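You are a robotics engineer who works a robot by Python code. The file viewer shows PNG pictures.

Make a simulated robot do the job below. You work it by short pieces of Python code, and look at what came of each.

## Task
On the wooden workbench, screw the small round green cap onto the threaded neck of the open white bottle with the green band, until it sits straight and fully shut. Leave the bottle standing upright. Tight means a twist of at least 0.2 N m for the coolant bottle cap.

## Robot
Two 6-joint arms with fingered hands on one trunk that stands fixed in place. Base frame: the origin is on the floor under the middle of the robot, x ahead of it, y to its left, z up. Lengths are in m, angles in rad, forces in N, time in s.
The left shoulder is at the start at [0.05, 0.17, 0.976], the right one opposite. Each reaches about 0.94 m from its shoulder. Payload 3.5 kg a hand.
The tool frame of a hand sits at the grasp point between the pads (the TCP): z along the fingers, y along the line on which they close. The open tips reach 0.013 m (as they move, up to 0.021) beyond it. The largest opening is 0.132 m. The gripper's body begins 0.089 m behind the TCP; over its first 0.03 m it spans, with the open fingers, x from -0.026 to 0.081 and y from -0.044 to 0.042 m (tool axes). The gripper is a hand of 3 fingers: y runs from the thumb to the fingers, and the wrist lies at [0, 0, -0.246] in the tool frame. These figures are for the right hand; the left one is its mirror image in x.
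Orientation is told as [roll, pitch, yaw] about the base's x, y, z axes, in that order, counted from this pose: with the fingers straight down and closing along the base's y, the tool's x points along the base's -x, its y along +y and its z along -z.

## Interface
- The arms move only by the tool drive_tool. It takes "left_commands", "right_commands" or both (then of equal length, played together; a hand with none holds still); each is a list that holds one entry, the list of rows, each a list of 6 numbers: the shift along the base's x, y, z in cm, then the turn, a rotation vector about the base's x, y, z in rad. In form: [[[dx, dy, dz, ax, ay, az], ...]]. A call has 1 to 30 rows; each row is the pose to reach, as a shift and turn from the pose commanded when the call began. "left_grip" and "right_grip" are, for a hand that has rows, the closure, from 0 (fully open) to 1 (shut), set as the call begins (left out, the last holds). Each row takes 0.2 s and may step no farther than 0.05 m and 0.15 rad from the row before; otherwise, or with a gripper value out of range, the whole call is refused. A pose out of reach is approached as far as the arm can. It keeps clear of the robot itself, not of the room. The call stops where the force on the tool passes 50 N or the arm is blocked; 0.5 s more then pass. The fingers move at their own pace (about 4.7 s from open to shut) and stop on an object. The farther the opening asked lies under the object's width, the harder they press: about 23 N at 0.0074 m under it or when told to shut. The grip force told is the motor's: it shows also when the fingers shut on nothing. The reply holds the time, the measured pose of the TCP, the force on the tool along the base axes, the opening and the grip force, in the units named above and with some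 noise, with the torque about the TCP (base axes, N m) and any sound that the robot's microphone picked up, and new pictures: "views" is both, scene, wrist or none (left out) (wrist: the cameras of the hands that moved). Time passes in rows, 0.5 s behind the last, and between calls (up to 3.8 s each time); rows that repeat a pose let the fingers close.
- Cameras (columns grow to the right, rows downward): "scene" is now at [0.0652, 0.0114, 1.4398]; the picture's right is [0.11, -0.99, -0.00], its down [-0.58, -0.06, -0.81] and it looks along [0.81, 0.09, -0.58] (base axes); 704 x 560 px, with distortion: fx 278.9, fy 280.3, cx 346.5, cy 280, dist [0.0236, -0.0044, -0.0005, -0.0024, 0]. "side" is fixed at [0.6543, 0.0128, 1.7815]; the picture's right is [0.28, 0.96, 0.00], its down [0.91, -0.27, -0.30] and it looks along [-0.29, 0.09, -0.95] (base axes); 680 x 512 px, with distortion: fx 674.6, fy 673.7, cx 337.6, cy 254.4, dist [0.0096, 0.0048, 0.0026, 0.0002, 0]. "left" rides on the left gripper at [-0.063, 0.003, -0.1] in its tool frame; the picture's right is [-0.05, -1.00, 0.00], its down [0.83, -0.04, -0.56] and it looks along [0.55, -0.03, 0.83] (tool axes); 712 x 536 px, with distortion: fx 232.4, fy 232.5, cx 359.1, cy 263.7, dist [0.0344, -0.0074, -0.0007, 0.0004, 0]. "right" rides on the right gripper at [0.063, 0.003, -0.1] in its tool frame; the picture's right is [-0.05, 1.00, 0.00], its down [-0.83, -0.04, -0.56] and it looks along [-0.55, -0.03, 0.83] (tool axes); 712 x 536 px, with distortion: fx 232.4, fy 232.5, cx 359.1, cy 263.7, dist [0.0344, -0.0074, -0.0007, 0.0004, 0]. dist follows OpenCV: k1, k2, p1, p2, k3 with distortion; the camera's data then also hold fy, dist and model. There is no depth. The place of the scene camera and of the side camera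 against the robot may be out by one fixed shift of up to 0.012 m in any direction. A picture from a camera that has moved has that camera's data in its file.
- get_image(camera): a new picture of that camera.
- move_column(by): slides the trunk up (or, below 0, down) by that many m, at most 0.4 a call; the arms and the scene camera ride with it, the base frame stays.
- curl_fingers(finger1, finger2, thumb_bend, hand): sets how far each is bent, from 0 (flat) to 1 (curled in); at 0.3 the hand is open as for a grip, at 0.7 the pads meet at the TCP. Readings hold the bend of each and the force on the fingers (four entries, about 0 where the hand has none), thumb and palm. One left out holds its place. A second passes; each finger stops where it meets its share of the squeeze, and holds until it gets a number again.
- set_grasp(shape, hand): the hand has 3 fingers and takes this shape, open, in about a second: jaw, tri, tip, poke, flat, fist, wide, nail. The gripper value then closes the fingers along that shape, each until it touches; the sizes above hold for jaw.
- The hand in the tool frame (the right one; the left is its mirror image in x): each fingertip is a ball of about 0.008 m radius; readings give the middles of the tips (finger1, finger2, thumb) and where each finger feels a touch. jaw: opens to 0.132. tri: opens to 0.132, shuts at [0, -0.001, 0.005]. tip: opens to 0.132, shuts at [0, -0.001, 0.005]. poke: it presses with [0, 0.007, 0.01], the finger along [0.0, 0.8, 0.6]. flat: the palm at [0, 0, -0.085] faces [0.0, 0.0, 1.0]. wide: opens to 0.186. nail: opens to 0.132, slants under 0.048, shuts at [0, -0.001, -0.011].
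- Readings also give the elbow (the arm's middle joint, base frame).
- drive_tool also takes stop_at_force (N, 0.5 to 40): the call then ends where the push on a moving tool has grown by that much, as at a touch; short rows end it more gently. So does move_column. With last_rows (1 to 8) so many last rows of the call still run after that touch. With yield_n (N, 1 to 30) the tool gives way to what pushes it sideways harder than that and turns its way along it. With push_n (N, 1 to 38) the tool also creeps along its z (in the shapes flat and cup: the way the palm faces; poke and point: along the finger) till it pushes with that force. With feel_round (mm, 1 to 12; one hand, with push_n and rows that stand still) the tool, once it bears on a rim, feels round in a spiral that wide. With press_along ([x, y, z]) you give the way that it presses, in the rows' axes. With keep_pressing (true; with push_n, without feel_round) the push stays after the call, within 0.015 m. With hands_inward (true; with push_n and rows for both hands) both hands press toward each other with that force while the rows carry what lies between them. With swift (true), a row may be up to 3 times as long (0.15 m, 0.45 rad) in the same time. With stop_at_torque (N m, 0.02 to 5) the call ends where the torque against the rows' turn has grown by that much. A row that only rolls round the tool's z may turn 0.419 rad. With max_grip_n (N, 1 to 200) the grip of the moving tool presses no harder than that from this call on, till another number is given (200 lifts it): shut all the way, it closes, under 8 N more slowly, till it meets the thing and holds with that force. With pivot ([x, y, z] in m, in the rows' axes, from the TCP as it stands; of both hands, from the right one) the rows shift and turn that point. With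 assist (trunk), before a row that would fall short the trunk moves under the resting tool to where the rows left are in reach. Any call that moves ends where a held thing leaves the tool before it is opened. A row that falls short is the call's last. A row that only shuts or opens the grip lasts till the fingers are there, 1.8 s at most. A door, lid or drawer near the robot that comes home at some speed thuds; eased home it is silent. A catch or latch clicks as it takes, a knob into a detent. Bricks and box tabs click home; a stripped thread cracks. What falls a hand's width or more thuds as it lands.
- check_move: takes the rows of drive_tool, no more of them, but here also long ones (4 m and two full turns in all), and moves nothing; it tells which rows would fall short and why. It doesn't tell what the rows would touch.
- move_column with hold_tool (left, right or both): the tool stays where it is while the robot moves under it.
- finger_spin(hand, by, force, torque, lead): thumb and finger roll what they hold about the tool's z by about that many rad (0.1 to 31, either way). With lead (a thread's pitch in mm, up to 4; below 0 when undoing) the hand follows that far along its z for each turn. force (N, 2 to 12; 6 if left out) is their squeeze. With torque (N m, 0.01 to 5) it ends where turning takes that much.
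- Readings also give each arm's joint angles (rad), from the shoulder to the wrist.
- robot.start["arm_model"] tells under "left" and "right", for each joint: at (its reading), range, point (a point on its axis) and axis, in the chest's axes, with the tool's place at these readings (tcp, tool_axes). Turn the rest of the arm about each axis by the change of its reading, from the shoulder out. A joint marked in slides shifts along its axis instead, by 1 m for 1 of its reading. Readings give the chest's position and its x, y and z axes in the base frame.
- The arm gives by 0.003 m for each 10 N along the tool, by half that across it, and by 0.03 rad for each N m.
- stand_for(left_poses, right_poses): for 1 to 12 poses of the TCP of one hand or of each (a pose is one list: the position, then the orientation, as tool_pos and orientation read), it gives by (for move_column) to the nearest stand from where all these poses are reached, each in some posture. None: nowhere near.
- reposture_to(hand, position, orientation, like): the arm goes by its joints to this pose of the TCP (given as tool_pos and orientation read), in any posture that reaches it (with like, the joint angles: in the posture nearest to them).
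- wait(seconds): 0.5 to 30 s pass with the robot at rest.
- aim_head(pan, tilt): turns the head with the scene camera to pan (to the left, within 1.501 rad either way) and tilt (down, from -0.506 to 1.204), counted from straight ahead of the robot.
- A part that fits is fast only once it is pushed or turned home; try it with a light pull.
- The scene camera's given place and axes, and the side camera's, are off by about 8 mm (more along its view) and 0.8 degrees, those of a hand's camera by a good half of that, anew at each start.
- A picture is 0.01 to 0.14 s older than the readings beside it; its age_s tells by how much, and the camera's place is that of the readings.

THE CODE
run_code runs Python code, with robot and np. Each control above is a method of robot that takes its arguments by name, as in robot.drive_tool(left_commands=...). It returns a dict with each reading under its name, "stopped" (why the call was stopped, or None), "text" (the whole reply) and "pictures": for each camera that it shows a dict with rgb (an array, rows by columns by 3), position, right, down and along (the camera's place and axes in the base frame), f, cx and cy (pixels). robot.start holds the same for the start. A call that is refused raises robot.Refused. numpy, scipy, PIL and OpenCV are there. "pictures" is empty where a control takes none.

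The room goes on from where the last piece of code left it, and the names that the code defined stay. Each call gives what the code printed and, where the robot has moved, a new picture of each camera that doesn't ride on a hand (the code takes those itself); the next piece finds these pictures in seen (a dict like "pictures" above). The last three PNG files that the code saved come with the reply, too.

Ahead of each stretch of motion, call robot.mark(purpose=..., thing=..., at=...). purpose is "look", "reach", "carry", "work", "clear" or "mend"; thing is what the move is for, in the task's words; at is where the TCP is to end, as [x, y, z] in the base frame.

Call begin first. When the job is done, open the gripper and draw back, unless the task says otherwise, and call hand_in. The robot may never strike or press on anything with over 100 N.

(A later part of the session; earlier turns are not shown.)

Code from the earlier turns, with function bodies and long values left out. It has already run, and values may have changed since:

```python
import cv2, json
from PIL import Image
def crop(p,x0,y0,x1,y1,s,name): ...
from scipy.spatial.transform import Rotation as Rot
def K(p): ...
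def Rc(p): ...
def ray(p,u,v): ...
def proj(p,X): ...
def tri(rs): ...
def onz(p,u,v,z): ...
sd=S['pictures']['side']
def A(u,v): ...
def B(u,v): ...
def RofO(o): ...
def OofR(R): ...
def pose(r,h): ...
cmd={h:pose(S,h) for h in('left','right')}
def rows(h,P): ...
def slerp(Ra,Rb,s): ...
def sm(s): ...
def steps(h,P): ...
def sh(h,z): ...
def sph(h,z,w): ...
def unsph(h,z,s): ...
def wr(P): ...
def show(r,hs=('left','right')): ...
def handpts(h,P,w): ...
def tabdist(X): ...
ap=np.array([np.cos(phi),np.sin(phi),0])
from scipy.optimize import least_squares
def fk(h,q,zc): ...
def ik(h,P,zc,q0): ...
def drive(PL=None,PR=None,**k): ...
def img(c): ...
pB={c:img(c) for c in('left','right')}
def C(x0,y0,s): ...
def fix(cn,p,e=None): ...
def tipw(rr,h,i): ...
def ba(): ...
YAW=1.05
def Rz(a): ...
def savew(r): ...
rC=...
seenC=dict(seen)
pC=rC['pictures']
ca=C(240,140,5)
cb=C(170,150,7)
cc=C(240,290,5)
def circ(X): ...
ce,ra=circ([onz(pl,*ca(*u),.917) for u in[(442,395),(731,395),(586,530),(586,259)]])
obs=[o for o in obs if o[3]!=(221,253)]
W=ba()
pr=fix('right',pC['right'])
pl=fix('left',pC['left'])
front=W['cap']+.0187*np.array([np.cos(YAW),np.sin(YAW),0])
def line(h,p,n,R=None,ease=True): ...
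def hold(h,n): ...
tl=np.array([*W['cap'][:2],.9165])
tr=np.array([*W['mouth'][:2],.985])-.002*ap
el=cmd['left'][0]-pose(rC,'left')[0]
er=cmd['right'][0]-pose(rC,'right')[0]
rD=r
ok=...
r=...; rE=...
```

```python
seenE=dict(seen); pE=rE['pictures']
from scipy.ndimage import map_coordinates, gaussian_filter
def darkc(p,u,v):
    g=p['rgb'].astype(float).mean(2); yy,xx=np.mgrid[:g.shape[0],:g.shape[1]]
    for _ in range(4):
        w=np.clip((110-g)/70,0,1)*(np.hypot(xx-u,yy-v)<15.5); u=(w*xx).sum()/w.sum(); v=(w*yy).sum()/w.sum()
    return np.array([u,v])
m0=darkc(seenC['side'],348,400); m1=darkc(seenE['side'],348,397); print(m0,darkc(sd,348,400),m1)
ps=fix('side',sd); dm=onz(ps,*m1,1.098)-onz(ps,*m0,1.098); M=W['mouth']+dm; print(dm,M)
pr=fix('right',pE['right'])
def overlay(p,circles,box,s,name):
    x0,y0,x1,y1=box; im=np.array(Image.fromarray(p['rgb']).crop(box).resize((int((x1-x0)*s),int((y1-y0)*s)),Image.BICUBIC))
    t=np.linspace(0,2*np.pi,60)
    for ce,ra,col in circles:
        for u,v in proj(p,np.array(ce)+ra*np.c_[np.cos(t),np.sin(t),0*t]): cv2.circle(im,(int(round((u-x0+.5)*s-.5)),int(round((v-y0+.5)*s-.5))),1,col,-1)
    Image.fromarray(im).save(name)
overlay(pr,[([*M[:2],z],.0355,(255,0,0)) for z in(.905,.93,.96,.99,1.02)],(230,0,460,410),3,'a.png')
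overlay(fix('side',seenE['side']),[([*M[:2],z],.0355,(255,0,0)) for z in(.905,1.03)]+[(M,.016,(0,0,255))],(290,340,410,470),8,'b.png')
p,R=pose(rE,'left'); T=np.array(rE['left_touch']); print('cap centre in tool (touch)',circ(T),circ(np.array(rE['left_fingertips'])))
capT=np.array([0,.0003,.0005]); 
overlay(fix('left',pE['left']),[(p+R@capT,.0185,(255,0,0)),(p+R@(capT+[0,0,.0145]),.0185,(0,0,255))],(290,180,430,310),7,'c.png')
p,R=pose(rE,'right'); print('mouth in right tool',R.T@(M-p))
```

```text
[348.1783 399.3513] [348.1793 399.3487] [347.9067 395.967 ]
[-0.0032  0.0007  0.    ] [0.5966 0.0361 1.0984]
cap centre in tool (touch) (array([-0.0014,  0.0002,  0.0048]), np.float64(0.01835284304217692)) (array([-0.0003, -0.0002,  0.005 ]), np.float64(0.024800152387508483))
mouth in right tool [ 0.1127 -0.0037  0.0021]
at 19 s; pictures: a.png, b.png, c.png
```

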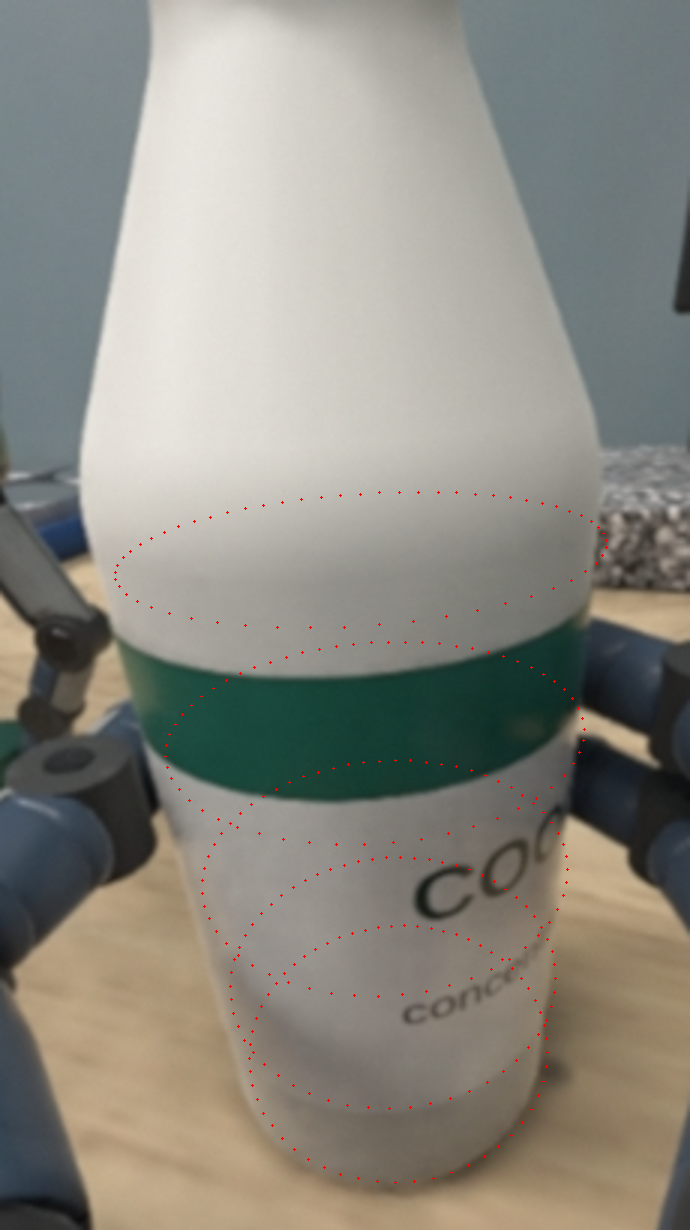

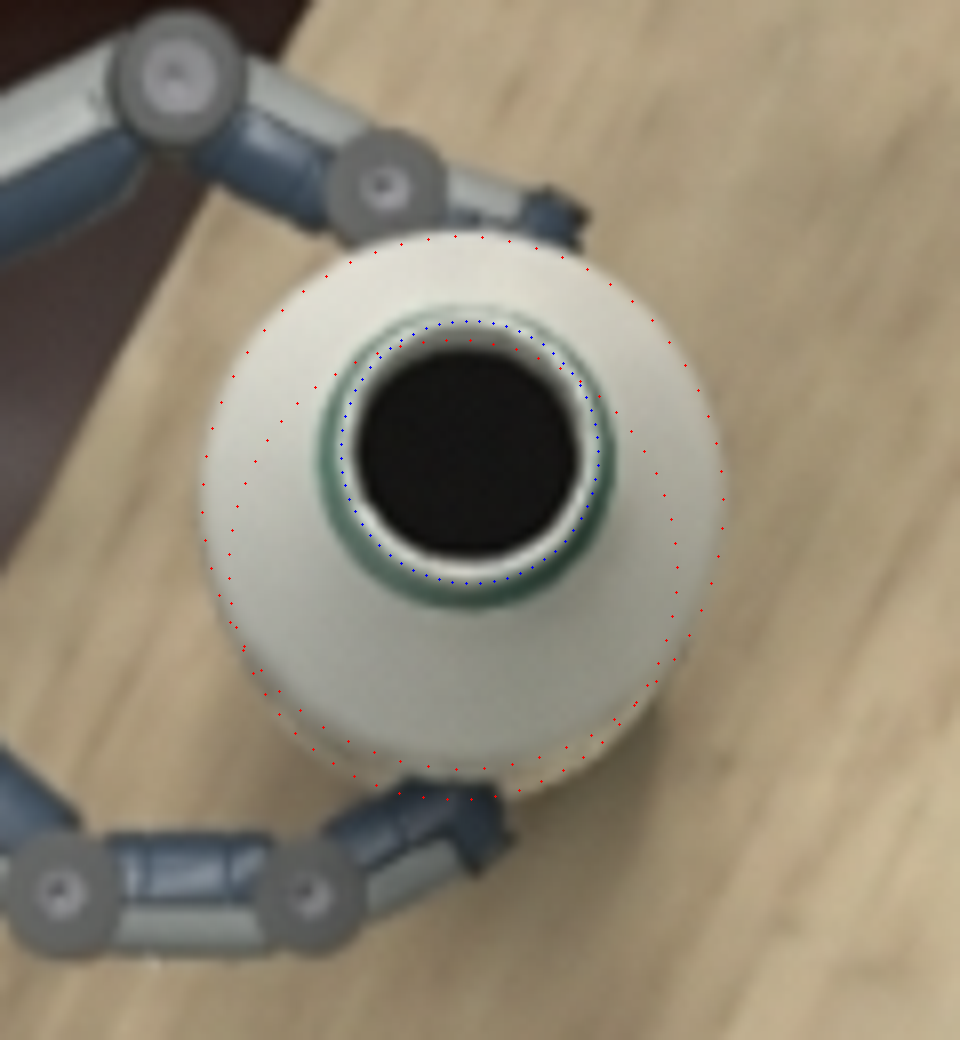

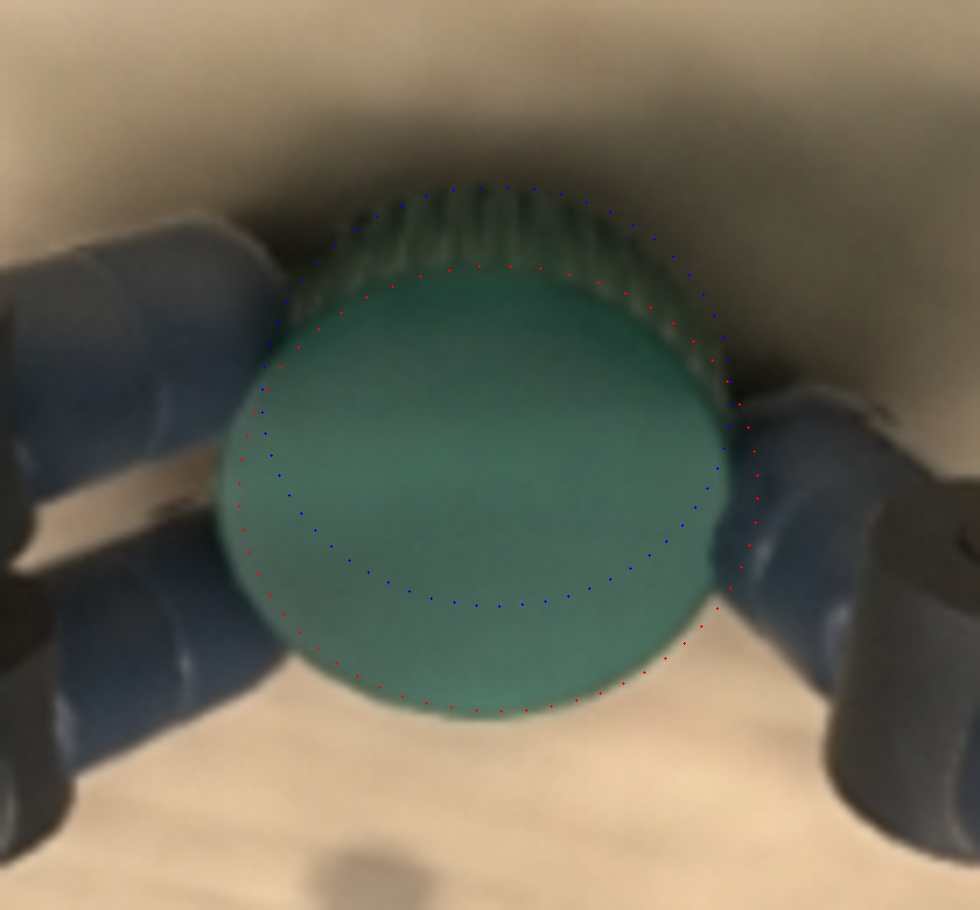

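```python
def edge(p,v,u0,u1):
    g=gaussian_filter(p['rgb'].astype(float),(1,.7,0))[v,u0-1:u1+2]; d=np.linalg.norm(g[2:]-g[:-2],axis=1); i=int(np.argmax(d[1:-1]))+1
    return u0+i+.5*(d[i-1]-d[i+1])/(d[i-1]-2*d[i]+d[i+1])
for v,u0,u1 in[(20,265,300),(20,375,405),(100,400,435),(100,252,280),(190,420,445),(330,405,430),(345,400,430),(330,285,315),(365,300,325)]:
    a,b=edge(rD['pictures']['right'],v,u0,u1),edge(pE['right'],v,u0,u1); print(v,round(a,1),round(b,1),round(b-a,1))
for z in(1.07,1.05,1.02,.94,.91): print(z,proj(pr,[*W['mouth'][:2],z]),proj(pr,[*M[:2],z])-proj(pr,[*W['mouth'][:2],z]))
Image.fromarray(np.hstack([rD['pictures']['right']['rgb'][290:410,280:440],pE['right']['rgb'][290:410,280:440]])).resize((1280,480),Image.BICUBIC).save('a.png')
p0=cmd['left'][0]; p3=np.array([*M[:2],1.098+.015+.022]); p1=p0+[0,0,.2]; p2=p3+[-.02,.04,.06]
N=18; PL=[]
for i in range(1,N+1):
    e=sm(i/N); PL.append(((1-e)**3*p0+3*e*(1-e)**2*p1+3*e*e*(1-e)*p2+e**3*p3,cmd['left'][1]))
    print(PL[-1][0],round(np.linalg.norm(PL[-1][0][:2]-M[:2]),3))
print(steps('left',PL),robot.check_move(left_commands=rows('left',PL))['text'])
```

```text
20 290.9 279.5 -11.3
20 396.9 386.7 -10.2
100 423.3 414.5 -8.7
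100 275.5 265.2 -10.2
190 436.4 436.8 0.4
330 417.0 412.3 -4.7
345 414.6 410.1 -4.5
330 306.6 304.4 -2.2
365 317.0 311.1 -5.8
1.07 [[347.9213  19.4733]] [[-9.99    0.0821]]
1.05 [[352.2557  96.4716]] [[-8.6074  0.5088]]
1.02 [[356.9453 179.2847]] [[-7.1445  0.8153]]
0.94 [[364.277  307.2398]] [[-4.9842  1.0005]]
0.91 [[366.042  337.7455]] [[-4.4895  0.9975]]
[0.5096 0.2266 0.9213] 0.209
[0.5099 0.2262 0.9362] 0.209
[0.5107 0.2243 0.9585] 0.207
[0.5126 0.22   0.9859] 0.202
[0.516  0.2124 1.0161] 0.194
[0.5211 0.2009 1.0469] 0.181
[0.528  0.1856 1.076 ] 0.164
[0.5363 0.1671 1.1018] 0.144
[0.5456 0.1464 1.123 ] 0.122
[0.5553 0.1249 1.1389] 0.098
[0.5648 0.104  1.1491] 0.075
[0.5736 0.0849 1.154 ] 0.054
[0.581  0.0688 1.1542] 0.036
[0.587  0.056  1.1511] 0.022
[0.5914 0.0467 1.1461] 0.012
[0.5944 0.0406 1.1407] 0.005
[0.5961 0.0372 1.1366] 0.001
[0.5966 0.0361 1.135 ] 0.0
(np.float64(0.03359827127937002), 0.0) every row is in reach
left fingertips at the last pose, as now bent (base frame): [[0.582, 0.057, 1.131], [0.571, 0.036, 1.131], [0.616, 0.024, 1.132]]
at 19 s; pictures: scene, side, a.png
```

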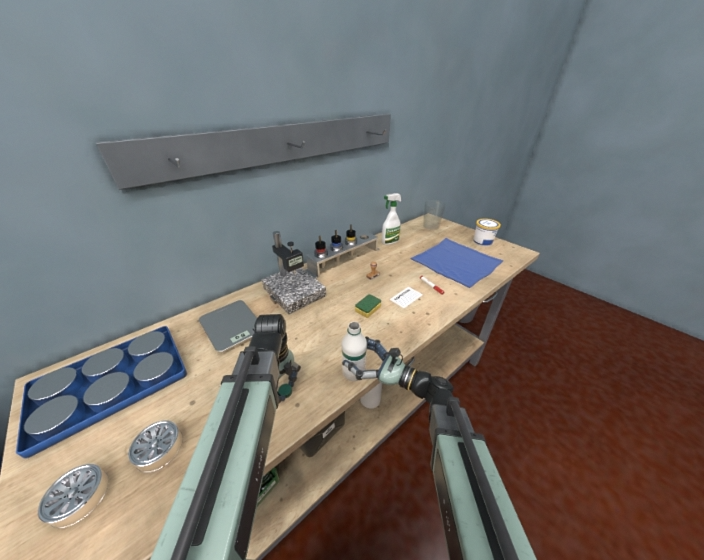

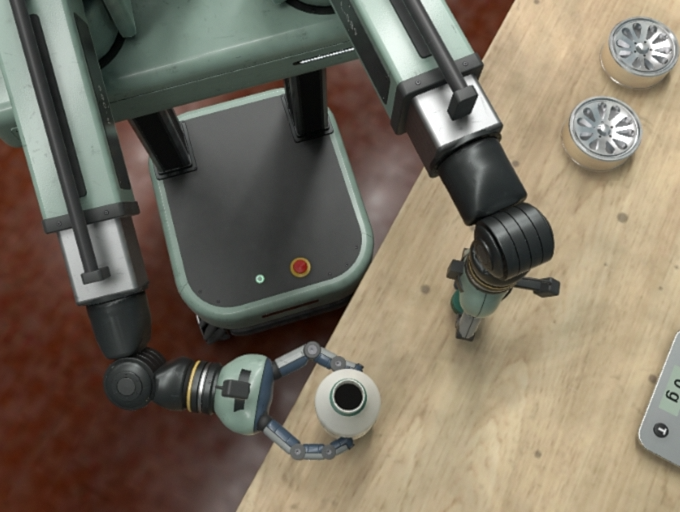

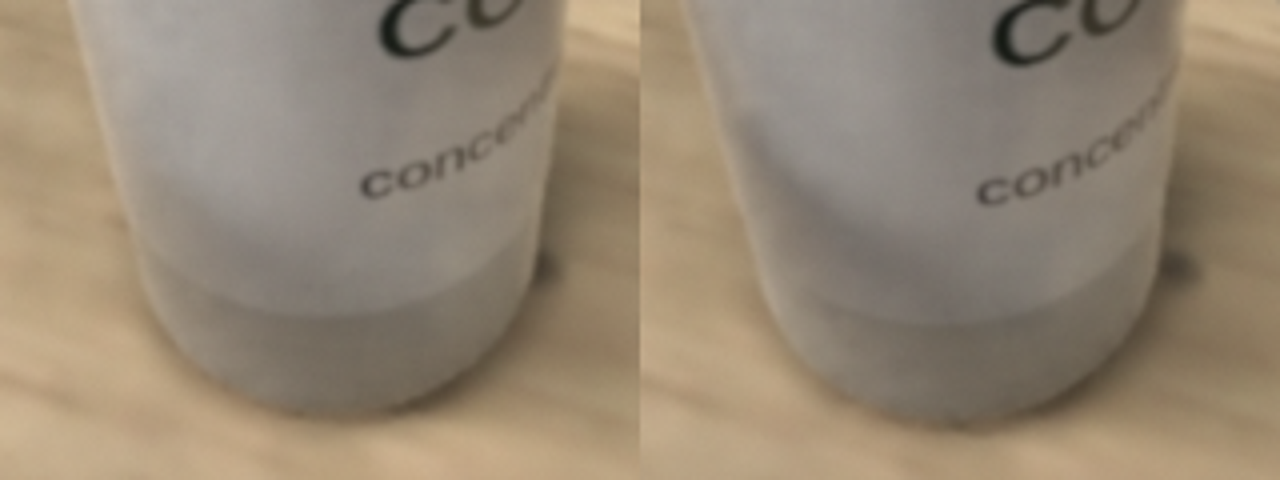

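```python
p2=p3+[-.015,.03,.045]; PL=[]
for i in range(1,N+1):
    e=sm(i/N); PL.append(((1-e)**3*p0+3*e*(1-e)**2*p1+3*e*e*(1-e)*p2+e**3*p3,cmd['left'][1]))
robot.mark(purpose='carry',thing='green cap onto the neck of the white bottle',at=[float(M[0]),float(M[1]),1.11])
rF=drive(PL,views='wrist'); show(rF); print(rF['left_touch']); savew(rF); pF=rF['pictures']
p,R=pose(rF,'left')
overlay(fix('left',pF['left']),[(p+R@capT,.0185,(255,0,0)),(p+R@(capT+[0,0,.0145]),.0185,(0,0,255)),(M,.016,(255,0,255))],(290,150,430,300),7,'c.png')
```

```text
t 23.3 stopped None chest [-0.0003, 0.0009, 1.1729]
  left tool_pos [0.5944, 0.0348, 1.1355]
  left orientation [0.0, 0.002, 1.049]
  left force [-0.4, 1.0, -0.3]
  left moment [-0.01, -0.02, 0.01]
  left gripper_width 0.0291
  left finger_force 15.1
  left finger forces [7.6, 7.6, 0.0, 0.0, 13.7, 0.0]
  left fingertips [[-0.0115, 0.0219, 0.005], [0.0126, 0.021, 0.0053], [0.0003, -0.025, 0.0037]]
  left joint angles [-0.241, 1.925, 0.0, 0.18, 0.003, -1.927, 2.862]
  right tool_pos [0.5987, 0.0322, 0.9855]
  right orientation [3.03, 1.565, 1.024]
  right force [1.0, 1.3, 2.9]
  right moment [0.03, -0.01, 0.01]
  right gripper_width 0.0643
  right finger_force 15.0
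  right finger forces [7.6, 7.3, 0.0, 0.1, 14.6, 0.0]
  right fingertips [[0.0121, 0.0378, 0.0041], [-0.012, 0.0384, 0.004], [0.0005, -0.0427, 0.0043]]
  right joint angles [0.045, 1.168, 0.0, 0.065, 1.735, -1.216, -0.433]
[[-0.0097, 0.0173, 0.005], [0.0093, 0.016, 0.0048], [-0.0007, -0.0178, 0.0042]]
at 23 s; pictures: scene, side, l.png, c.png
```

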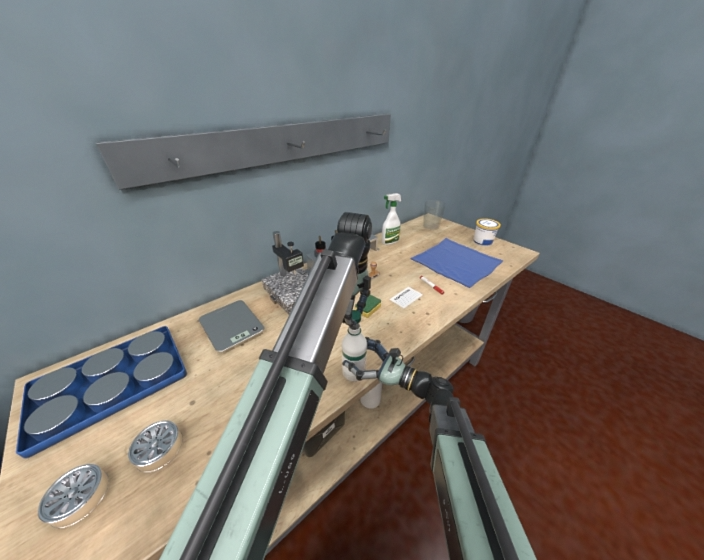

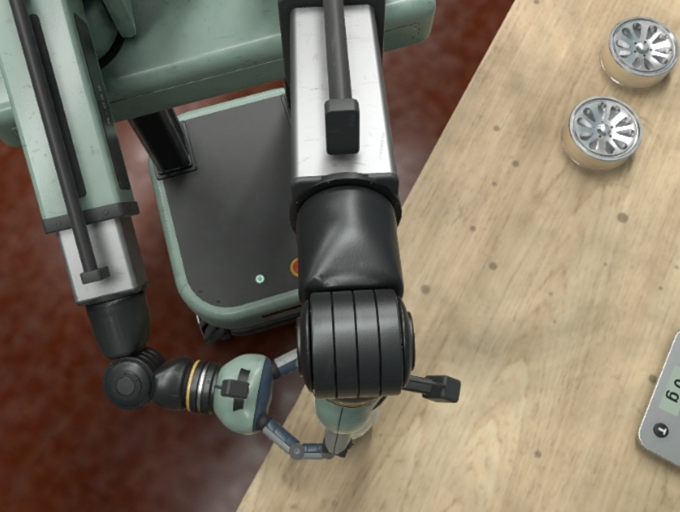

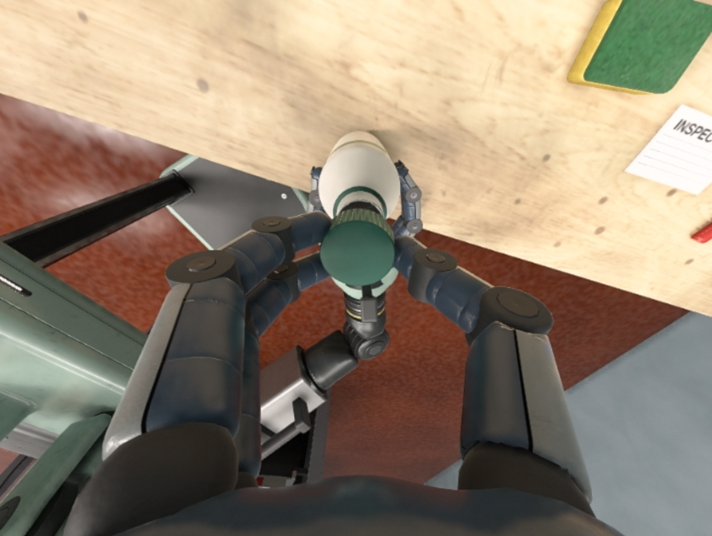

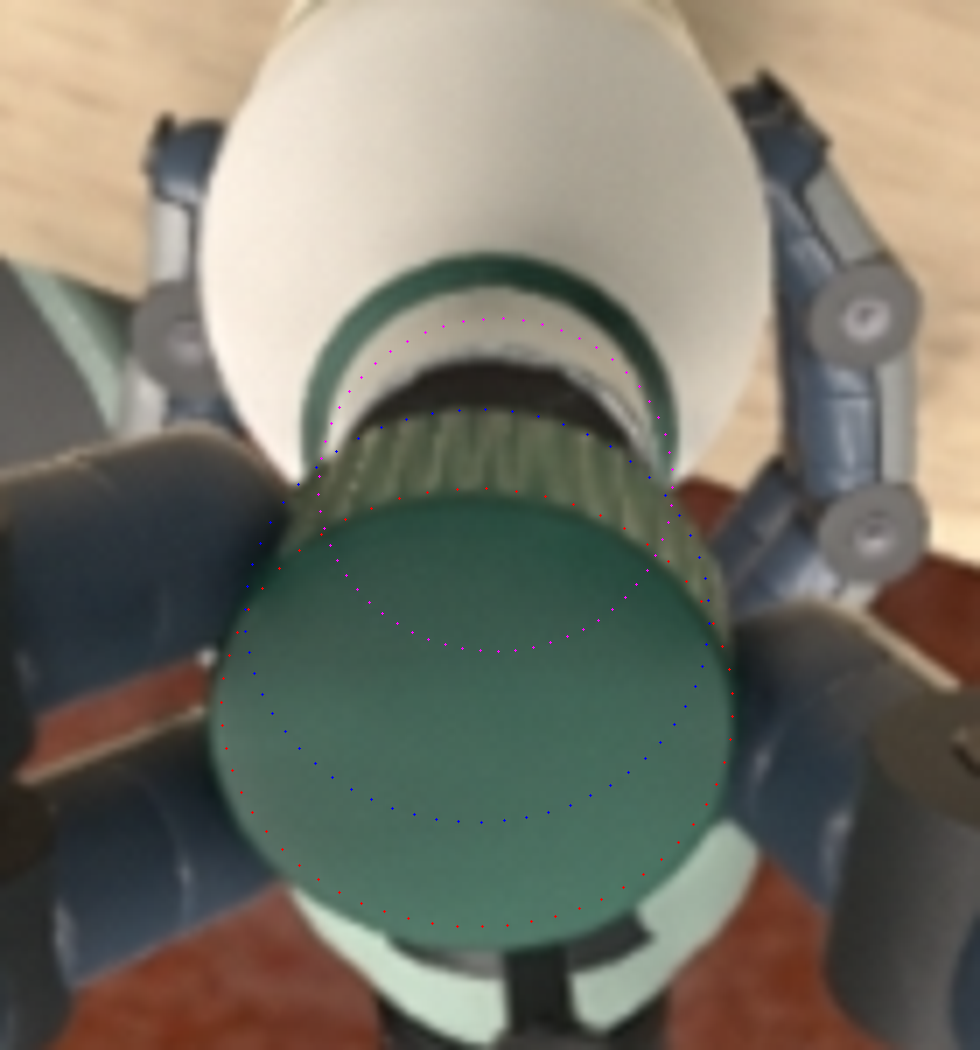

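```python
def avg(cn,n=5):
    gs=[robot.get_image(camera=cn) for _ in range(n)]; ps=[g['pictures'][cn] for g in gs]; q=dict(ps[0])
    q['rgb']=np.mean([p['rgb'] for p in ps],0).round().astype(np.uint8)
    for k in('position','right','down','along'): q[k]=np.mean([p[k] for p in ps],0)
    return q,gs
qF,gs=avg('left'); print(gs[0].keys())
for g in gs: print(g['pictures']['left']['position'],g.get('left_tool_pos'),g.get('t'))
for rr in(rC,rD,rE,rF):
    p,R=pose(rr,'left'); pp=rr['pictures']['left']; print(R.T@(pp['position']-p),R.T@pp['along'],R.T@pp['right'])
Image.fromarray(np.hstack([pE['left']['rgb'][180:300,305:415],qF['rgb'][180:300,305:415]])).resize((220*7,120*7),Image.BICUBIC).save('a.png')
qs,_=avg('scene'); crop(qs,330,290,385,350,14,'b.png')
```

```text
dict_keys(['stopped', 'text', 'taken', 'pictures'])
[0.6241 0.0909 1.2356] None None
[0.6241 0.0909 1.2356] None None
[0.6241 0.0909 1.2356] None None
[0.6241 0.0909 1.2356] None None
[0.6241 0.0909 1.2356] None None
[-0.063   0.0018 -0.1008] [ 0.5534 -0.028   0.8324] [-0.0516 -0.9987  0.0008]
[-0.0618  0.0035 -0.099 ] [ 0.5542 -0.0292  0.8318] [-0.0539 -0.9985  0.0009]
[-0.0618  0.0035 -0.099 ] [ 0.5543 -0.0292  0.8318] [-0.0539 -0.9985  0.001 ]
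[-0.0632  0.0022 -0.1002] [ 0.5536 -0.0303  0.8322] [-0.0521 -0.9987 -0.0018]
at 23 s; pictures: a.png, b.png
```

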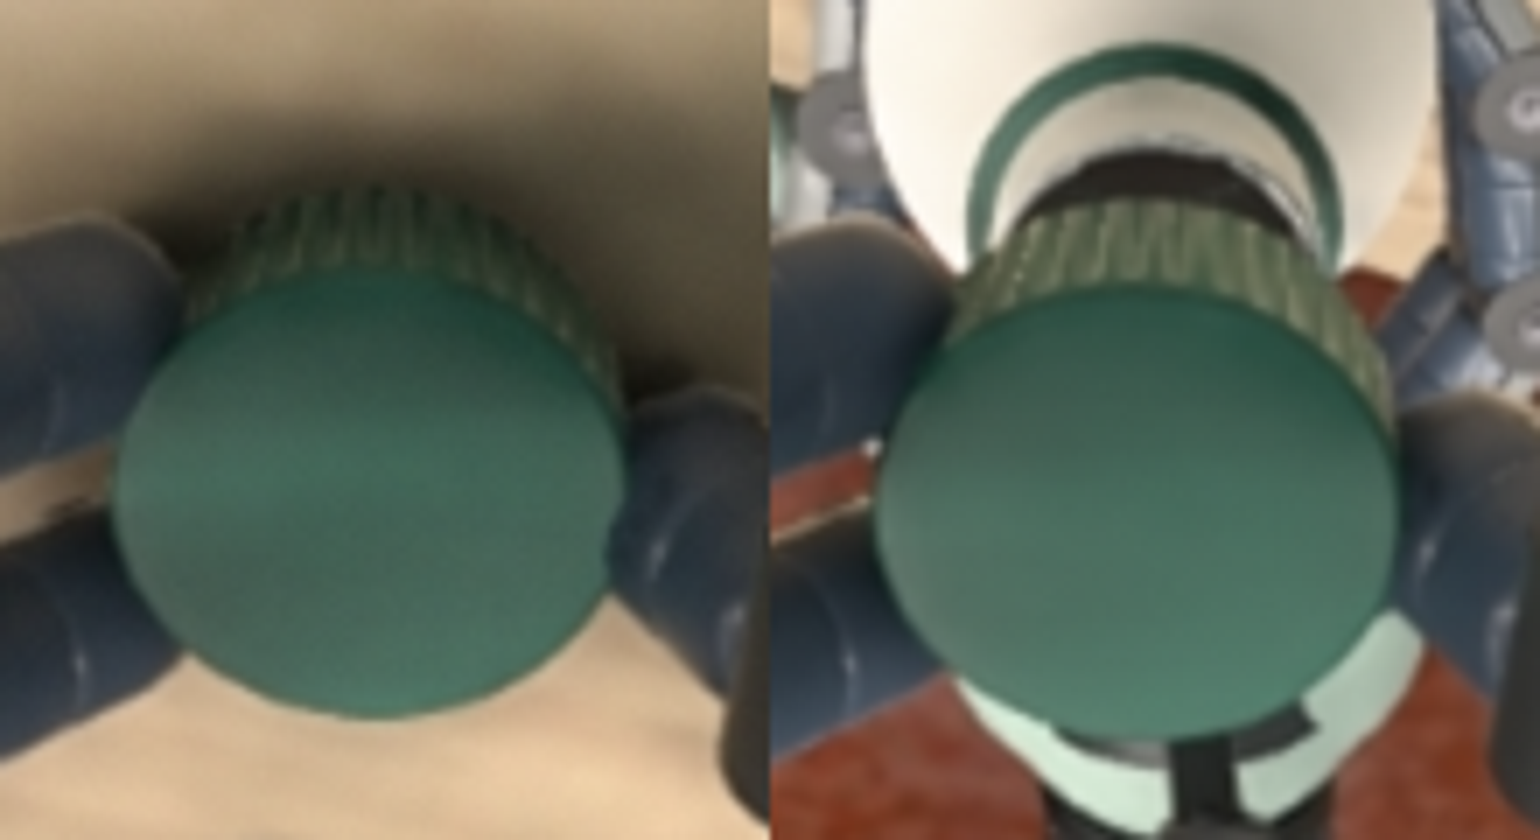

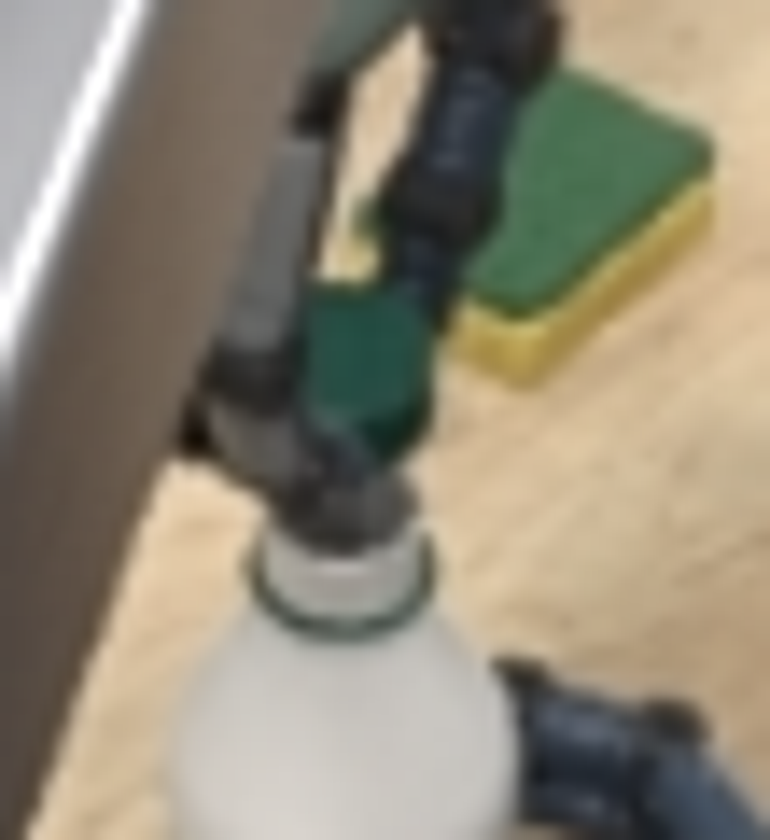

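```python
def toolcam(p):
    q=dict(p); al=np.array([.5539,-.0292,.8321]); ri=np.array([-.0525,-.9986,0]); al/=np.linalg.norm(al); ri-=al*(ri@al); ri/=np.linalg.norm(ri)
    q.update(position=np.array([-.0627,.0028,-.1]),along=al,right=ri,down=np.cross(al,ri)); return fix('left',q)
def ring(x,r,dz,t):
    Q=Rot.from_rotvec([x[3],x[4],0]).as_matrix(); return x[:3]+np.c_[r*np.cos(t),r*np.sin(t),dz+0*t]@Q.T
def findedges(p,x,r,dz,t,w=3,feat=None):
    uv=proj(p,ring(x,r,dz,t)); tg=proj(p,ring(x,r,dz,t+.01))-uv; n=np.c_[tg[:,1],-tg[:,0]]; n/=np.linalg.norm(n,axis=1)[:,None]
    im=gaussian_filter(p['rgb'].astype(float),(.6,.6,0)); s=np.arange(-w,w+.01,.1); out=[]
    for a,b in zip(uv,n):
        L=a+s[:,None]*b; v=np.array([map_coordinates(im[:,:,k],[L[:,1],L[:,0]],order=3,prefilter=False) for k in range(3)]).T
        g=np.linalg.norm(np.gradient(v,axis=0),axis=1) if feat is None else abs(np.gradient(v@feat)); out.append(L[np.argmax(g)])
    return np.array(out),n
def fitcyl(p,x,arcs,free,its=3):
    x=np.array(x,float)
    for it in range(its):
        E=[findedges(p,x,x[5],k*x[6],t,3 if it==0 else 2) for k,t in arcs]
        def f(y):
            z=x.copy(); z[free]=y
            return np.concatenate([((proj(p,ring(z,z[5],k*z[6],t))-e)*n).sum(1) for (k,t),(e,n) in zip(arcs,E)])
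        s=least_squares(f,x[free],loss='soft_l1',f_scale=.3,x_scale=.01); x[free]=s.x
    return x,np.std(s.fun),E
d=np.radians
arcs=[(0,d(np.r_[-65:66:5])),(0,d(np.r_[80:101:5])),(0,d(np.r_[145:236:5])),(1,d(np.r_[145:231:5]))]
xE,sE,EE=fitcyl(toolcam(pE['left']),[0,.001,0,0,0,.0185,.0145],arcs,[0,1,2,3,4,6]); print(xE,sE)
xF,sF,EF=fitcyl(toolcam(qF),[0,.001,-.002,0,0,.0185,xE[6]],arcs,[0,1,2,3,4]); print(xF,sF)
xF2,sF,EF=fitcyl(toolcam(qF),[0,.001,-.002,0,0,.0185,xE[6]],arcs,[0,1,2,3,4,6]); print(xF2,sF)
p,R=pose(rF,'left'); Mt=R.T@(M-p); print('M in tool',Mt)
cz=C(290,150,7); tc=toolcam(qF)
for z in(.052,.055,.058):
    print(z,'ring outer',circ([onz(tc,*cz(*u),z+.002) for u in[(303,430),(330,338),(400,274),(490,252),(590,280),(655,345),(680,430)]]),'inner',circ([onz(tc,*cz(*u),z) for u in[(326,430),(352,352),(410,303),(490,286),(575,307),(632,362),(657,430)]]))
for z in(.035,.037,.039): print(z,'mouth inner',circ([onz(tc,*cz(*u),z) for u in[(358,425),(400,390),(440,366),(490,358),(560,370),(635,432)]]))
cr=C(140,160,6); print('ring z',tri([ray(fix('right',pB['right']),*cr(497,197)),(W['mouth'],np.array([0,0,1.]))]),tri([ray(fix('right',pC['right']),347.5,34),(W['mouth'],np.array([0,0,1.]))]))
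print('dia inner/outer/ring',[np.linalg.norm(onz(ps,*B(a,650),z)-onz(ps,*B(b,650),z)) for a,b,z in[(173,315,1.098),(163,326,1.098),(150,336,1.08)]])
im=np.array(Image.fromarray(qF['rgb']).crop((290,150,430,300)).resize((980,1050),Image.BICUBIC))
for e,n in EF:
    for u,v in e: cv2.circle(im,(int((u-290+.5)*7),int((v-150+.5)*7)),2,(255,0,0),-1)
Image.fromarray(im).save('a.png')
```

```text
[-0.      0.0007  0.     -0.0293  0.026   0.0185  0.022 ] 0.7762549467868266
[-0.0015  0.0015 -0.0047  0.038  -0.001   0.0185  0.022 ] 0.9299841636335027
[-0.0003  0.0014 -0.0026  0.0287  0.0557  0.0185  0.0296] 0.8378950450677428
M in tool [-0.0023 -0.0013  0.0371]
0.052 ring outer (array([ 0.0002, -0.0002,  0.054 ]), np.float64(0.0187253311973482)) inner (array([ 0.0002, -0.0002,  0.052 ]), np.float64(0.016366660306587514))
0.055 ring outer (array([ 0.0014, -0.0003,  0.057 ]), np.float64(0.01908906232335093)) inner (array([ 0.0014, -0.0002,  0.055 ]), np.float64(0.01668874622870392))
0.058 ring outer (array([ 0.0025, -0.0004,  0.06  ]), np.float64(0.019452793449353648)) inner (array([ 0.0026, -0.0003,  0.058 ]), np.float64(0.01701083215082034))
0.035 mouth inner (array([-0.0004, -0.0005,  0.035 ]), np.float64(0.014647223767887421))
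0.037 mouth inner (array([ 0.0005, -0.0005,  0.037 ]), np.float64(0.014863508762993931))
0.039 mouth inner (array([ 0.0014, -0.0006,  0.039 ]), np.float64(0.015079793758100441))
ring z (array([0.5996, 0.0355, 1.0814]), [0.00028265047643676765, 0.0002826504764369056]) (array([0.5998, 0.0354, 1.0796]), [7.774976632098286e-05, 7.774976632076015e-05])
dia inner/outer/ring [np.float64(0.028201059670441283), np.float64(0.03237157777871072), np.float64(0.037911869823156134)]
at 23 s; pictures: a.png
```

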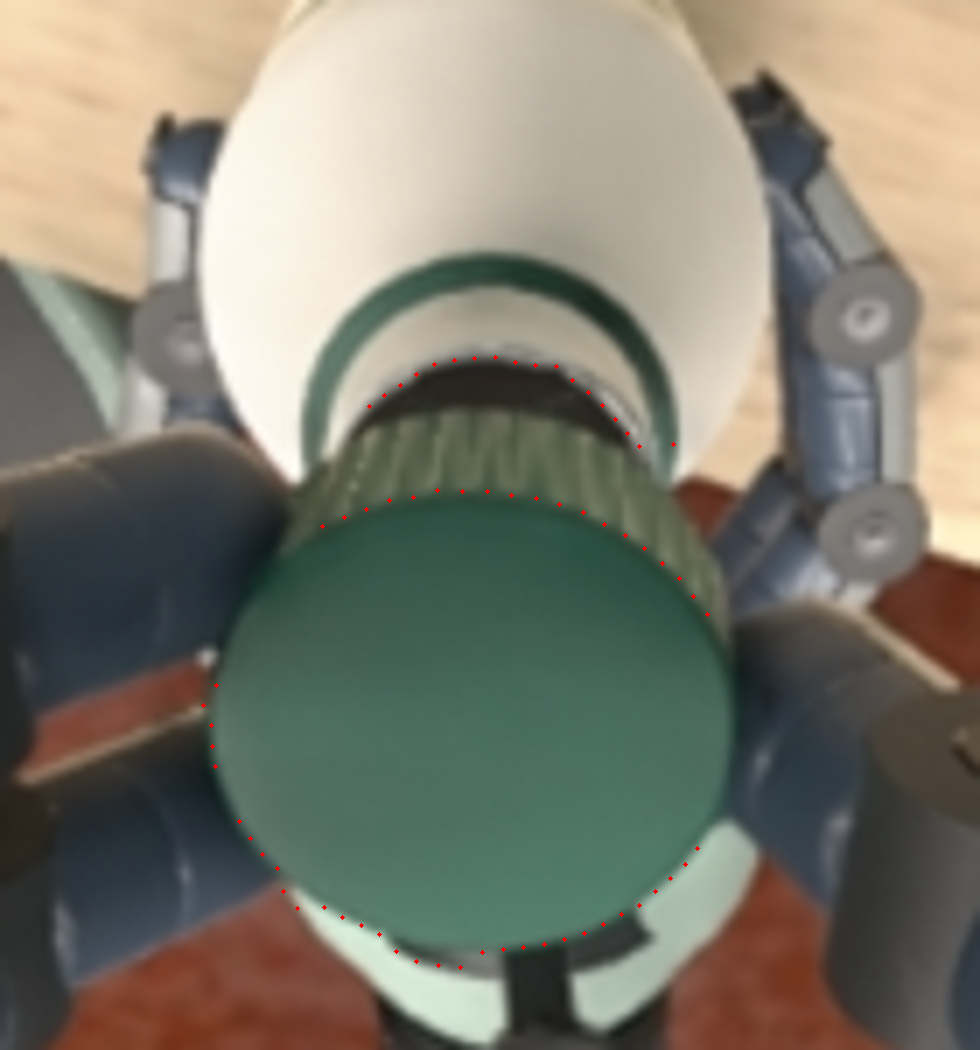

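```python
def fitcyl(p,x,arcs,free,its=3,w=1.3):
    x=np.array(x,float)
    for it in range(its):
        E=[findedges(p,x,x[5],k*x[6],t,w,ft) for k,t,ft in arcs]
        def f(y):
            z=x.copy(); z[free]=y
            return np.concatenate([((proj(p,ring(z,z[5],k*z[6],t))-e)*n).sum(1) for (k,t,ft),(e,n) in zip(arcs,E)])
        s=least_squares(f,x[free],loss='soft_l1',f_scale=.2,x_scale=.01); x[free]=s.x
    return x,np.std(s.fun),E
red=np.array([1.,0,0])
arcs=[(0,d(np.r_[-60:51:4]),red),(0,d(np.r_[82:95:4]),red),(0,d(np.r_[145:241:4]),red),(1,d(np.r_[150:226:4]),np.array([0,1.,0]))]
xE,sE,EE=fitcyl(toolcam(pE['left']),[0,.0008,0,0,0,.0185,.0145],arcs[:3],[0,1,2,3,4]); print(xE,sE)
for ar,fr in((arcs[:3],[0,1,2,3,4]),(arcs,[0,1,2,6]),(arcs,[0,1,2,3,4]),(arcs,[0,1,2,3,4,6])):
    xF,sF,EF=fitcyl(toolcam(qF),[0,.0012,-.002,0,0,.0185,.0145],ar,fr); print(xF,sF)
# neck ring
xr,sr,Er=fitcyl(toolcam(qF),[.001,0,.056,0,0,.019,0],[(0,d(np.r_[85:276:5]),red)],[0,1,5]); print(xr,sr)
im=np.array(Image.fromarray(np.clip(qF['rgb']*1.6,0,255).astype(np.uint8)).crop((290,150,430,300)).resize((980,1050),Image.BICUBIC))
for e,n in EF+Er:
    for u,v in e: cv2.circle(im,(int((u-290+.5)*7),int((v-150+.5)*7)),2,(255,0,0),-1)
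for k in(0,1):
  for u,v in proj(toolcam(qF),ring(xF,xF[5],k*xF[6],np.linspace(0,6.28,90))): cv2.circle(im,(int((u-290+.5)*7),int((v-150+.5)*7)),1,(255,255,0),-1)
Image.fromarray(im).save('a.png')
```

```text
[-0.0007  0.0012 -0.0006  0.0317  0.0308  0.0185  0.0145] 0.20969023458058234
[-0.0006  0.0014 -0.0032  0.039   0.0338  0.0185  0.0145] 0.39566306031596504
[-0.0015  0.0014 -0.0049  0.      0.      0.0185  0.0146] 0.5472342701275134
[-0.0014  0.0015 -0.0046  0.0455  0.0007  0.0185  0.0145] 0.4643422640849077
[-0.0007  0.0014 -0.0034  0.041   0.0287  0.0185  0.016 ] 0.41207709397447395
[ 0.0011 -0.0001  0.056   0.      0.      0.019   0.    ] 0.09030699103488857
at 23 s; pictures: a.png
```

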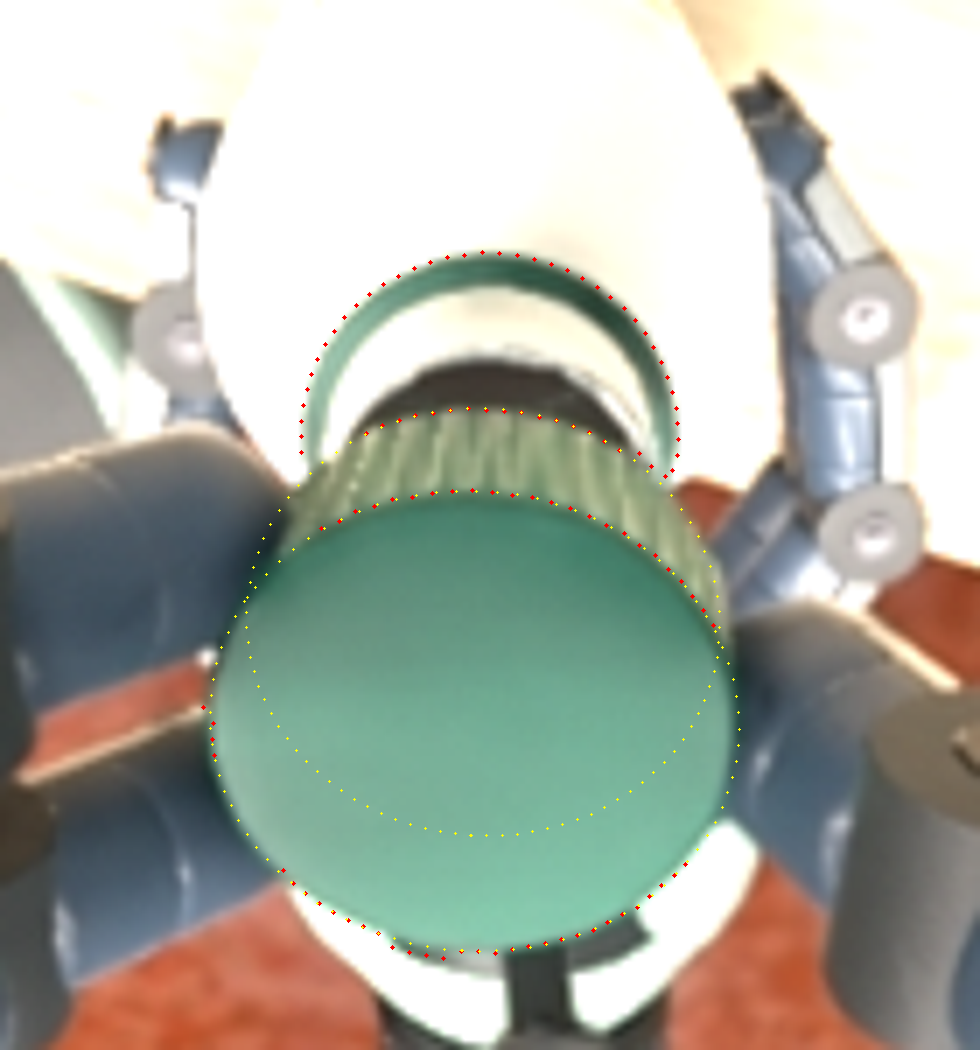

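```python
p0,RL=cmd['left']; dxy=RL@np.array([.0008,-.0012,0])
zs=[.003,.008,.013,.017,.020,.0225,.0245]+list(np.arange(.026,.0375,.001))
PL=[(p0+dxy*min(1,(i+1)/3)-[0,0,z],RL) for i,z in enumerate(zs)]
rG=drive(PL,stop_at_force=3.5,views='wrist'); print(rG['text']); savew(rG); print(PL[-1][0])
crop(rG['pictures']['left'],290,150,430,300,7,'a.png')
```

```text
t: 27.2
left_tool_pos: [0.5957, 0.0332, 1.1012]
left_orientation: [0.001, 0.002, 1.049]
left_force: [-0.5, 0.6, 1.7]
left_moment: [0.06, 0.09, -0.02]
left_gripper_width: 0.0291
left_finger_force: 14.7
left_shape: jaw
left_bend: [0.62, 0.62, 0.6]
left_finger forces: [8.0, 7.7, 0.0, 0.0, 13.8, 0.1]
left_fingertips: [[-0.0112, 0.0214, 0.0051], [0.0126, 0.021, 0.0053], [0.0003, -0.025, 0.0037]]
left_touch: [[-0.0095, 0.017, 0.0056], [0.009, 0.016, 0.0054], [-0.0006, -0.0183, 0.0035]]
left_joint angles: [-0.243, 1.869, 0.0, 0.169, 0.002, -1.871, 2.864]
left_elbow: [0.5053, 0.0581, 1.3178]
right_tool_pos: [0.5987, 0.0321, 0.9855]
right_orientation: [3.014, 1.567, 1.008]
right_force: [1.6, 0.9, 1.9]
right_moment: [0.04, 0.0, 0.0]
right_gripper_width: 0.0643
right_finger_force: 15.5
right_shape: jaw
right_bend: [0.52, 0.52, 0.5]
right_finger forces: [7.6, 7.3, 0.1, 0.0, 14.4, 0.1]
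right_fingertips: [[0.0121, 0.0378, 0.0041], [-0.012, 0.0384, 0.004], [0.0005, -0.0427, 0.0043]]
right_touch: [[0.0124, 0.0334, 0.0047], [-0.0108, 0.0328, 0.0046], [-0.0004, -0.0362, 0.0015]]
right_joint angles: [0.045, 1.168, 0.0, 0.065, 1.735, -1.216, -0.433]
right_elbow: [0.401, -0.185, 1.0255]
left joints allow a turn about the tool's z of: [5.76, 0.0]
trunk travel left (down, up): [-0.661, 0.049]
chest position: [-0.0004, 0.0009, 1.1729]
chest axes: [[1.0, 0.0, 0.0], [0.0, 1.0, 0.0001], [0.0, -0.0001, 1.0]]
head pan, tilt: [0.11, 0.621]
[0.5972 0.0348 1.098 ]
at 27 s; pictures: scene, side, l.png, a.png
```

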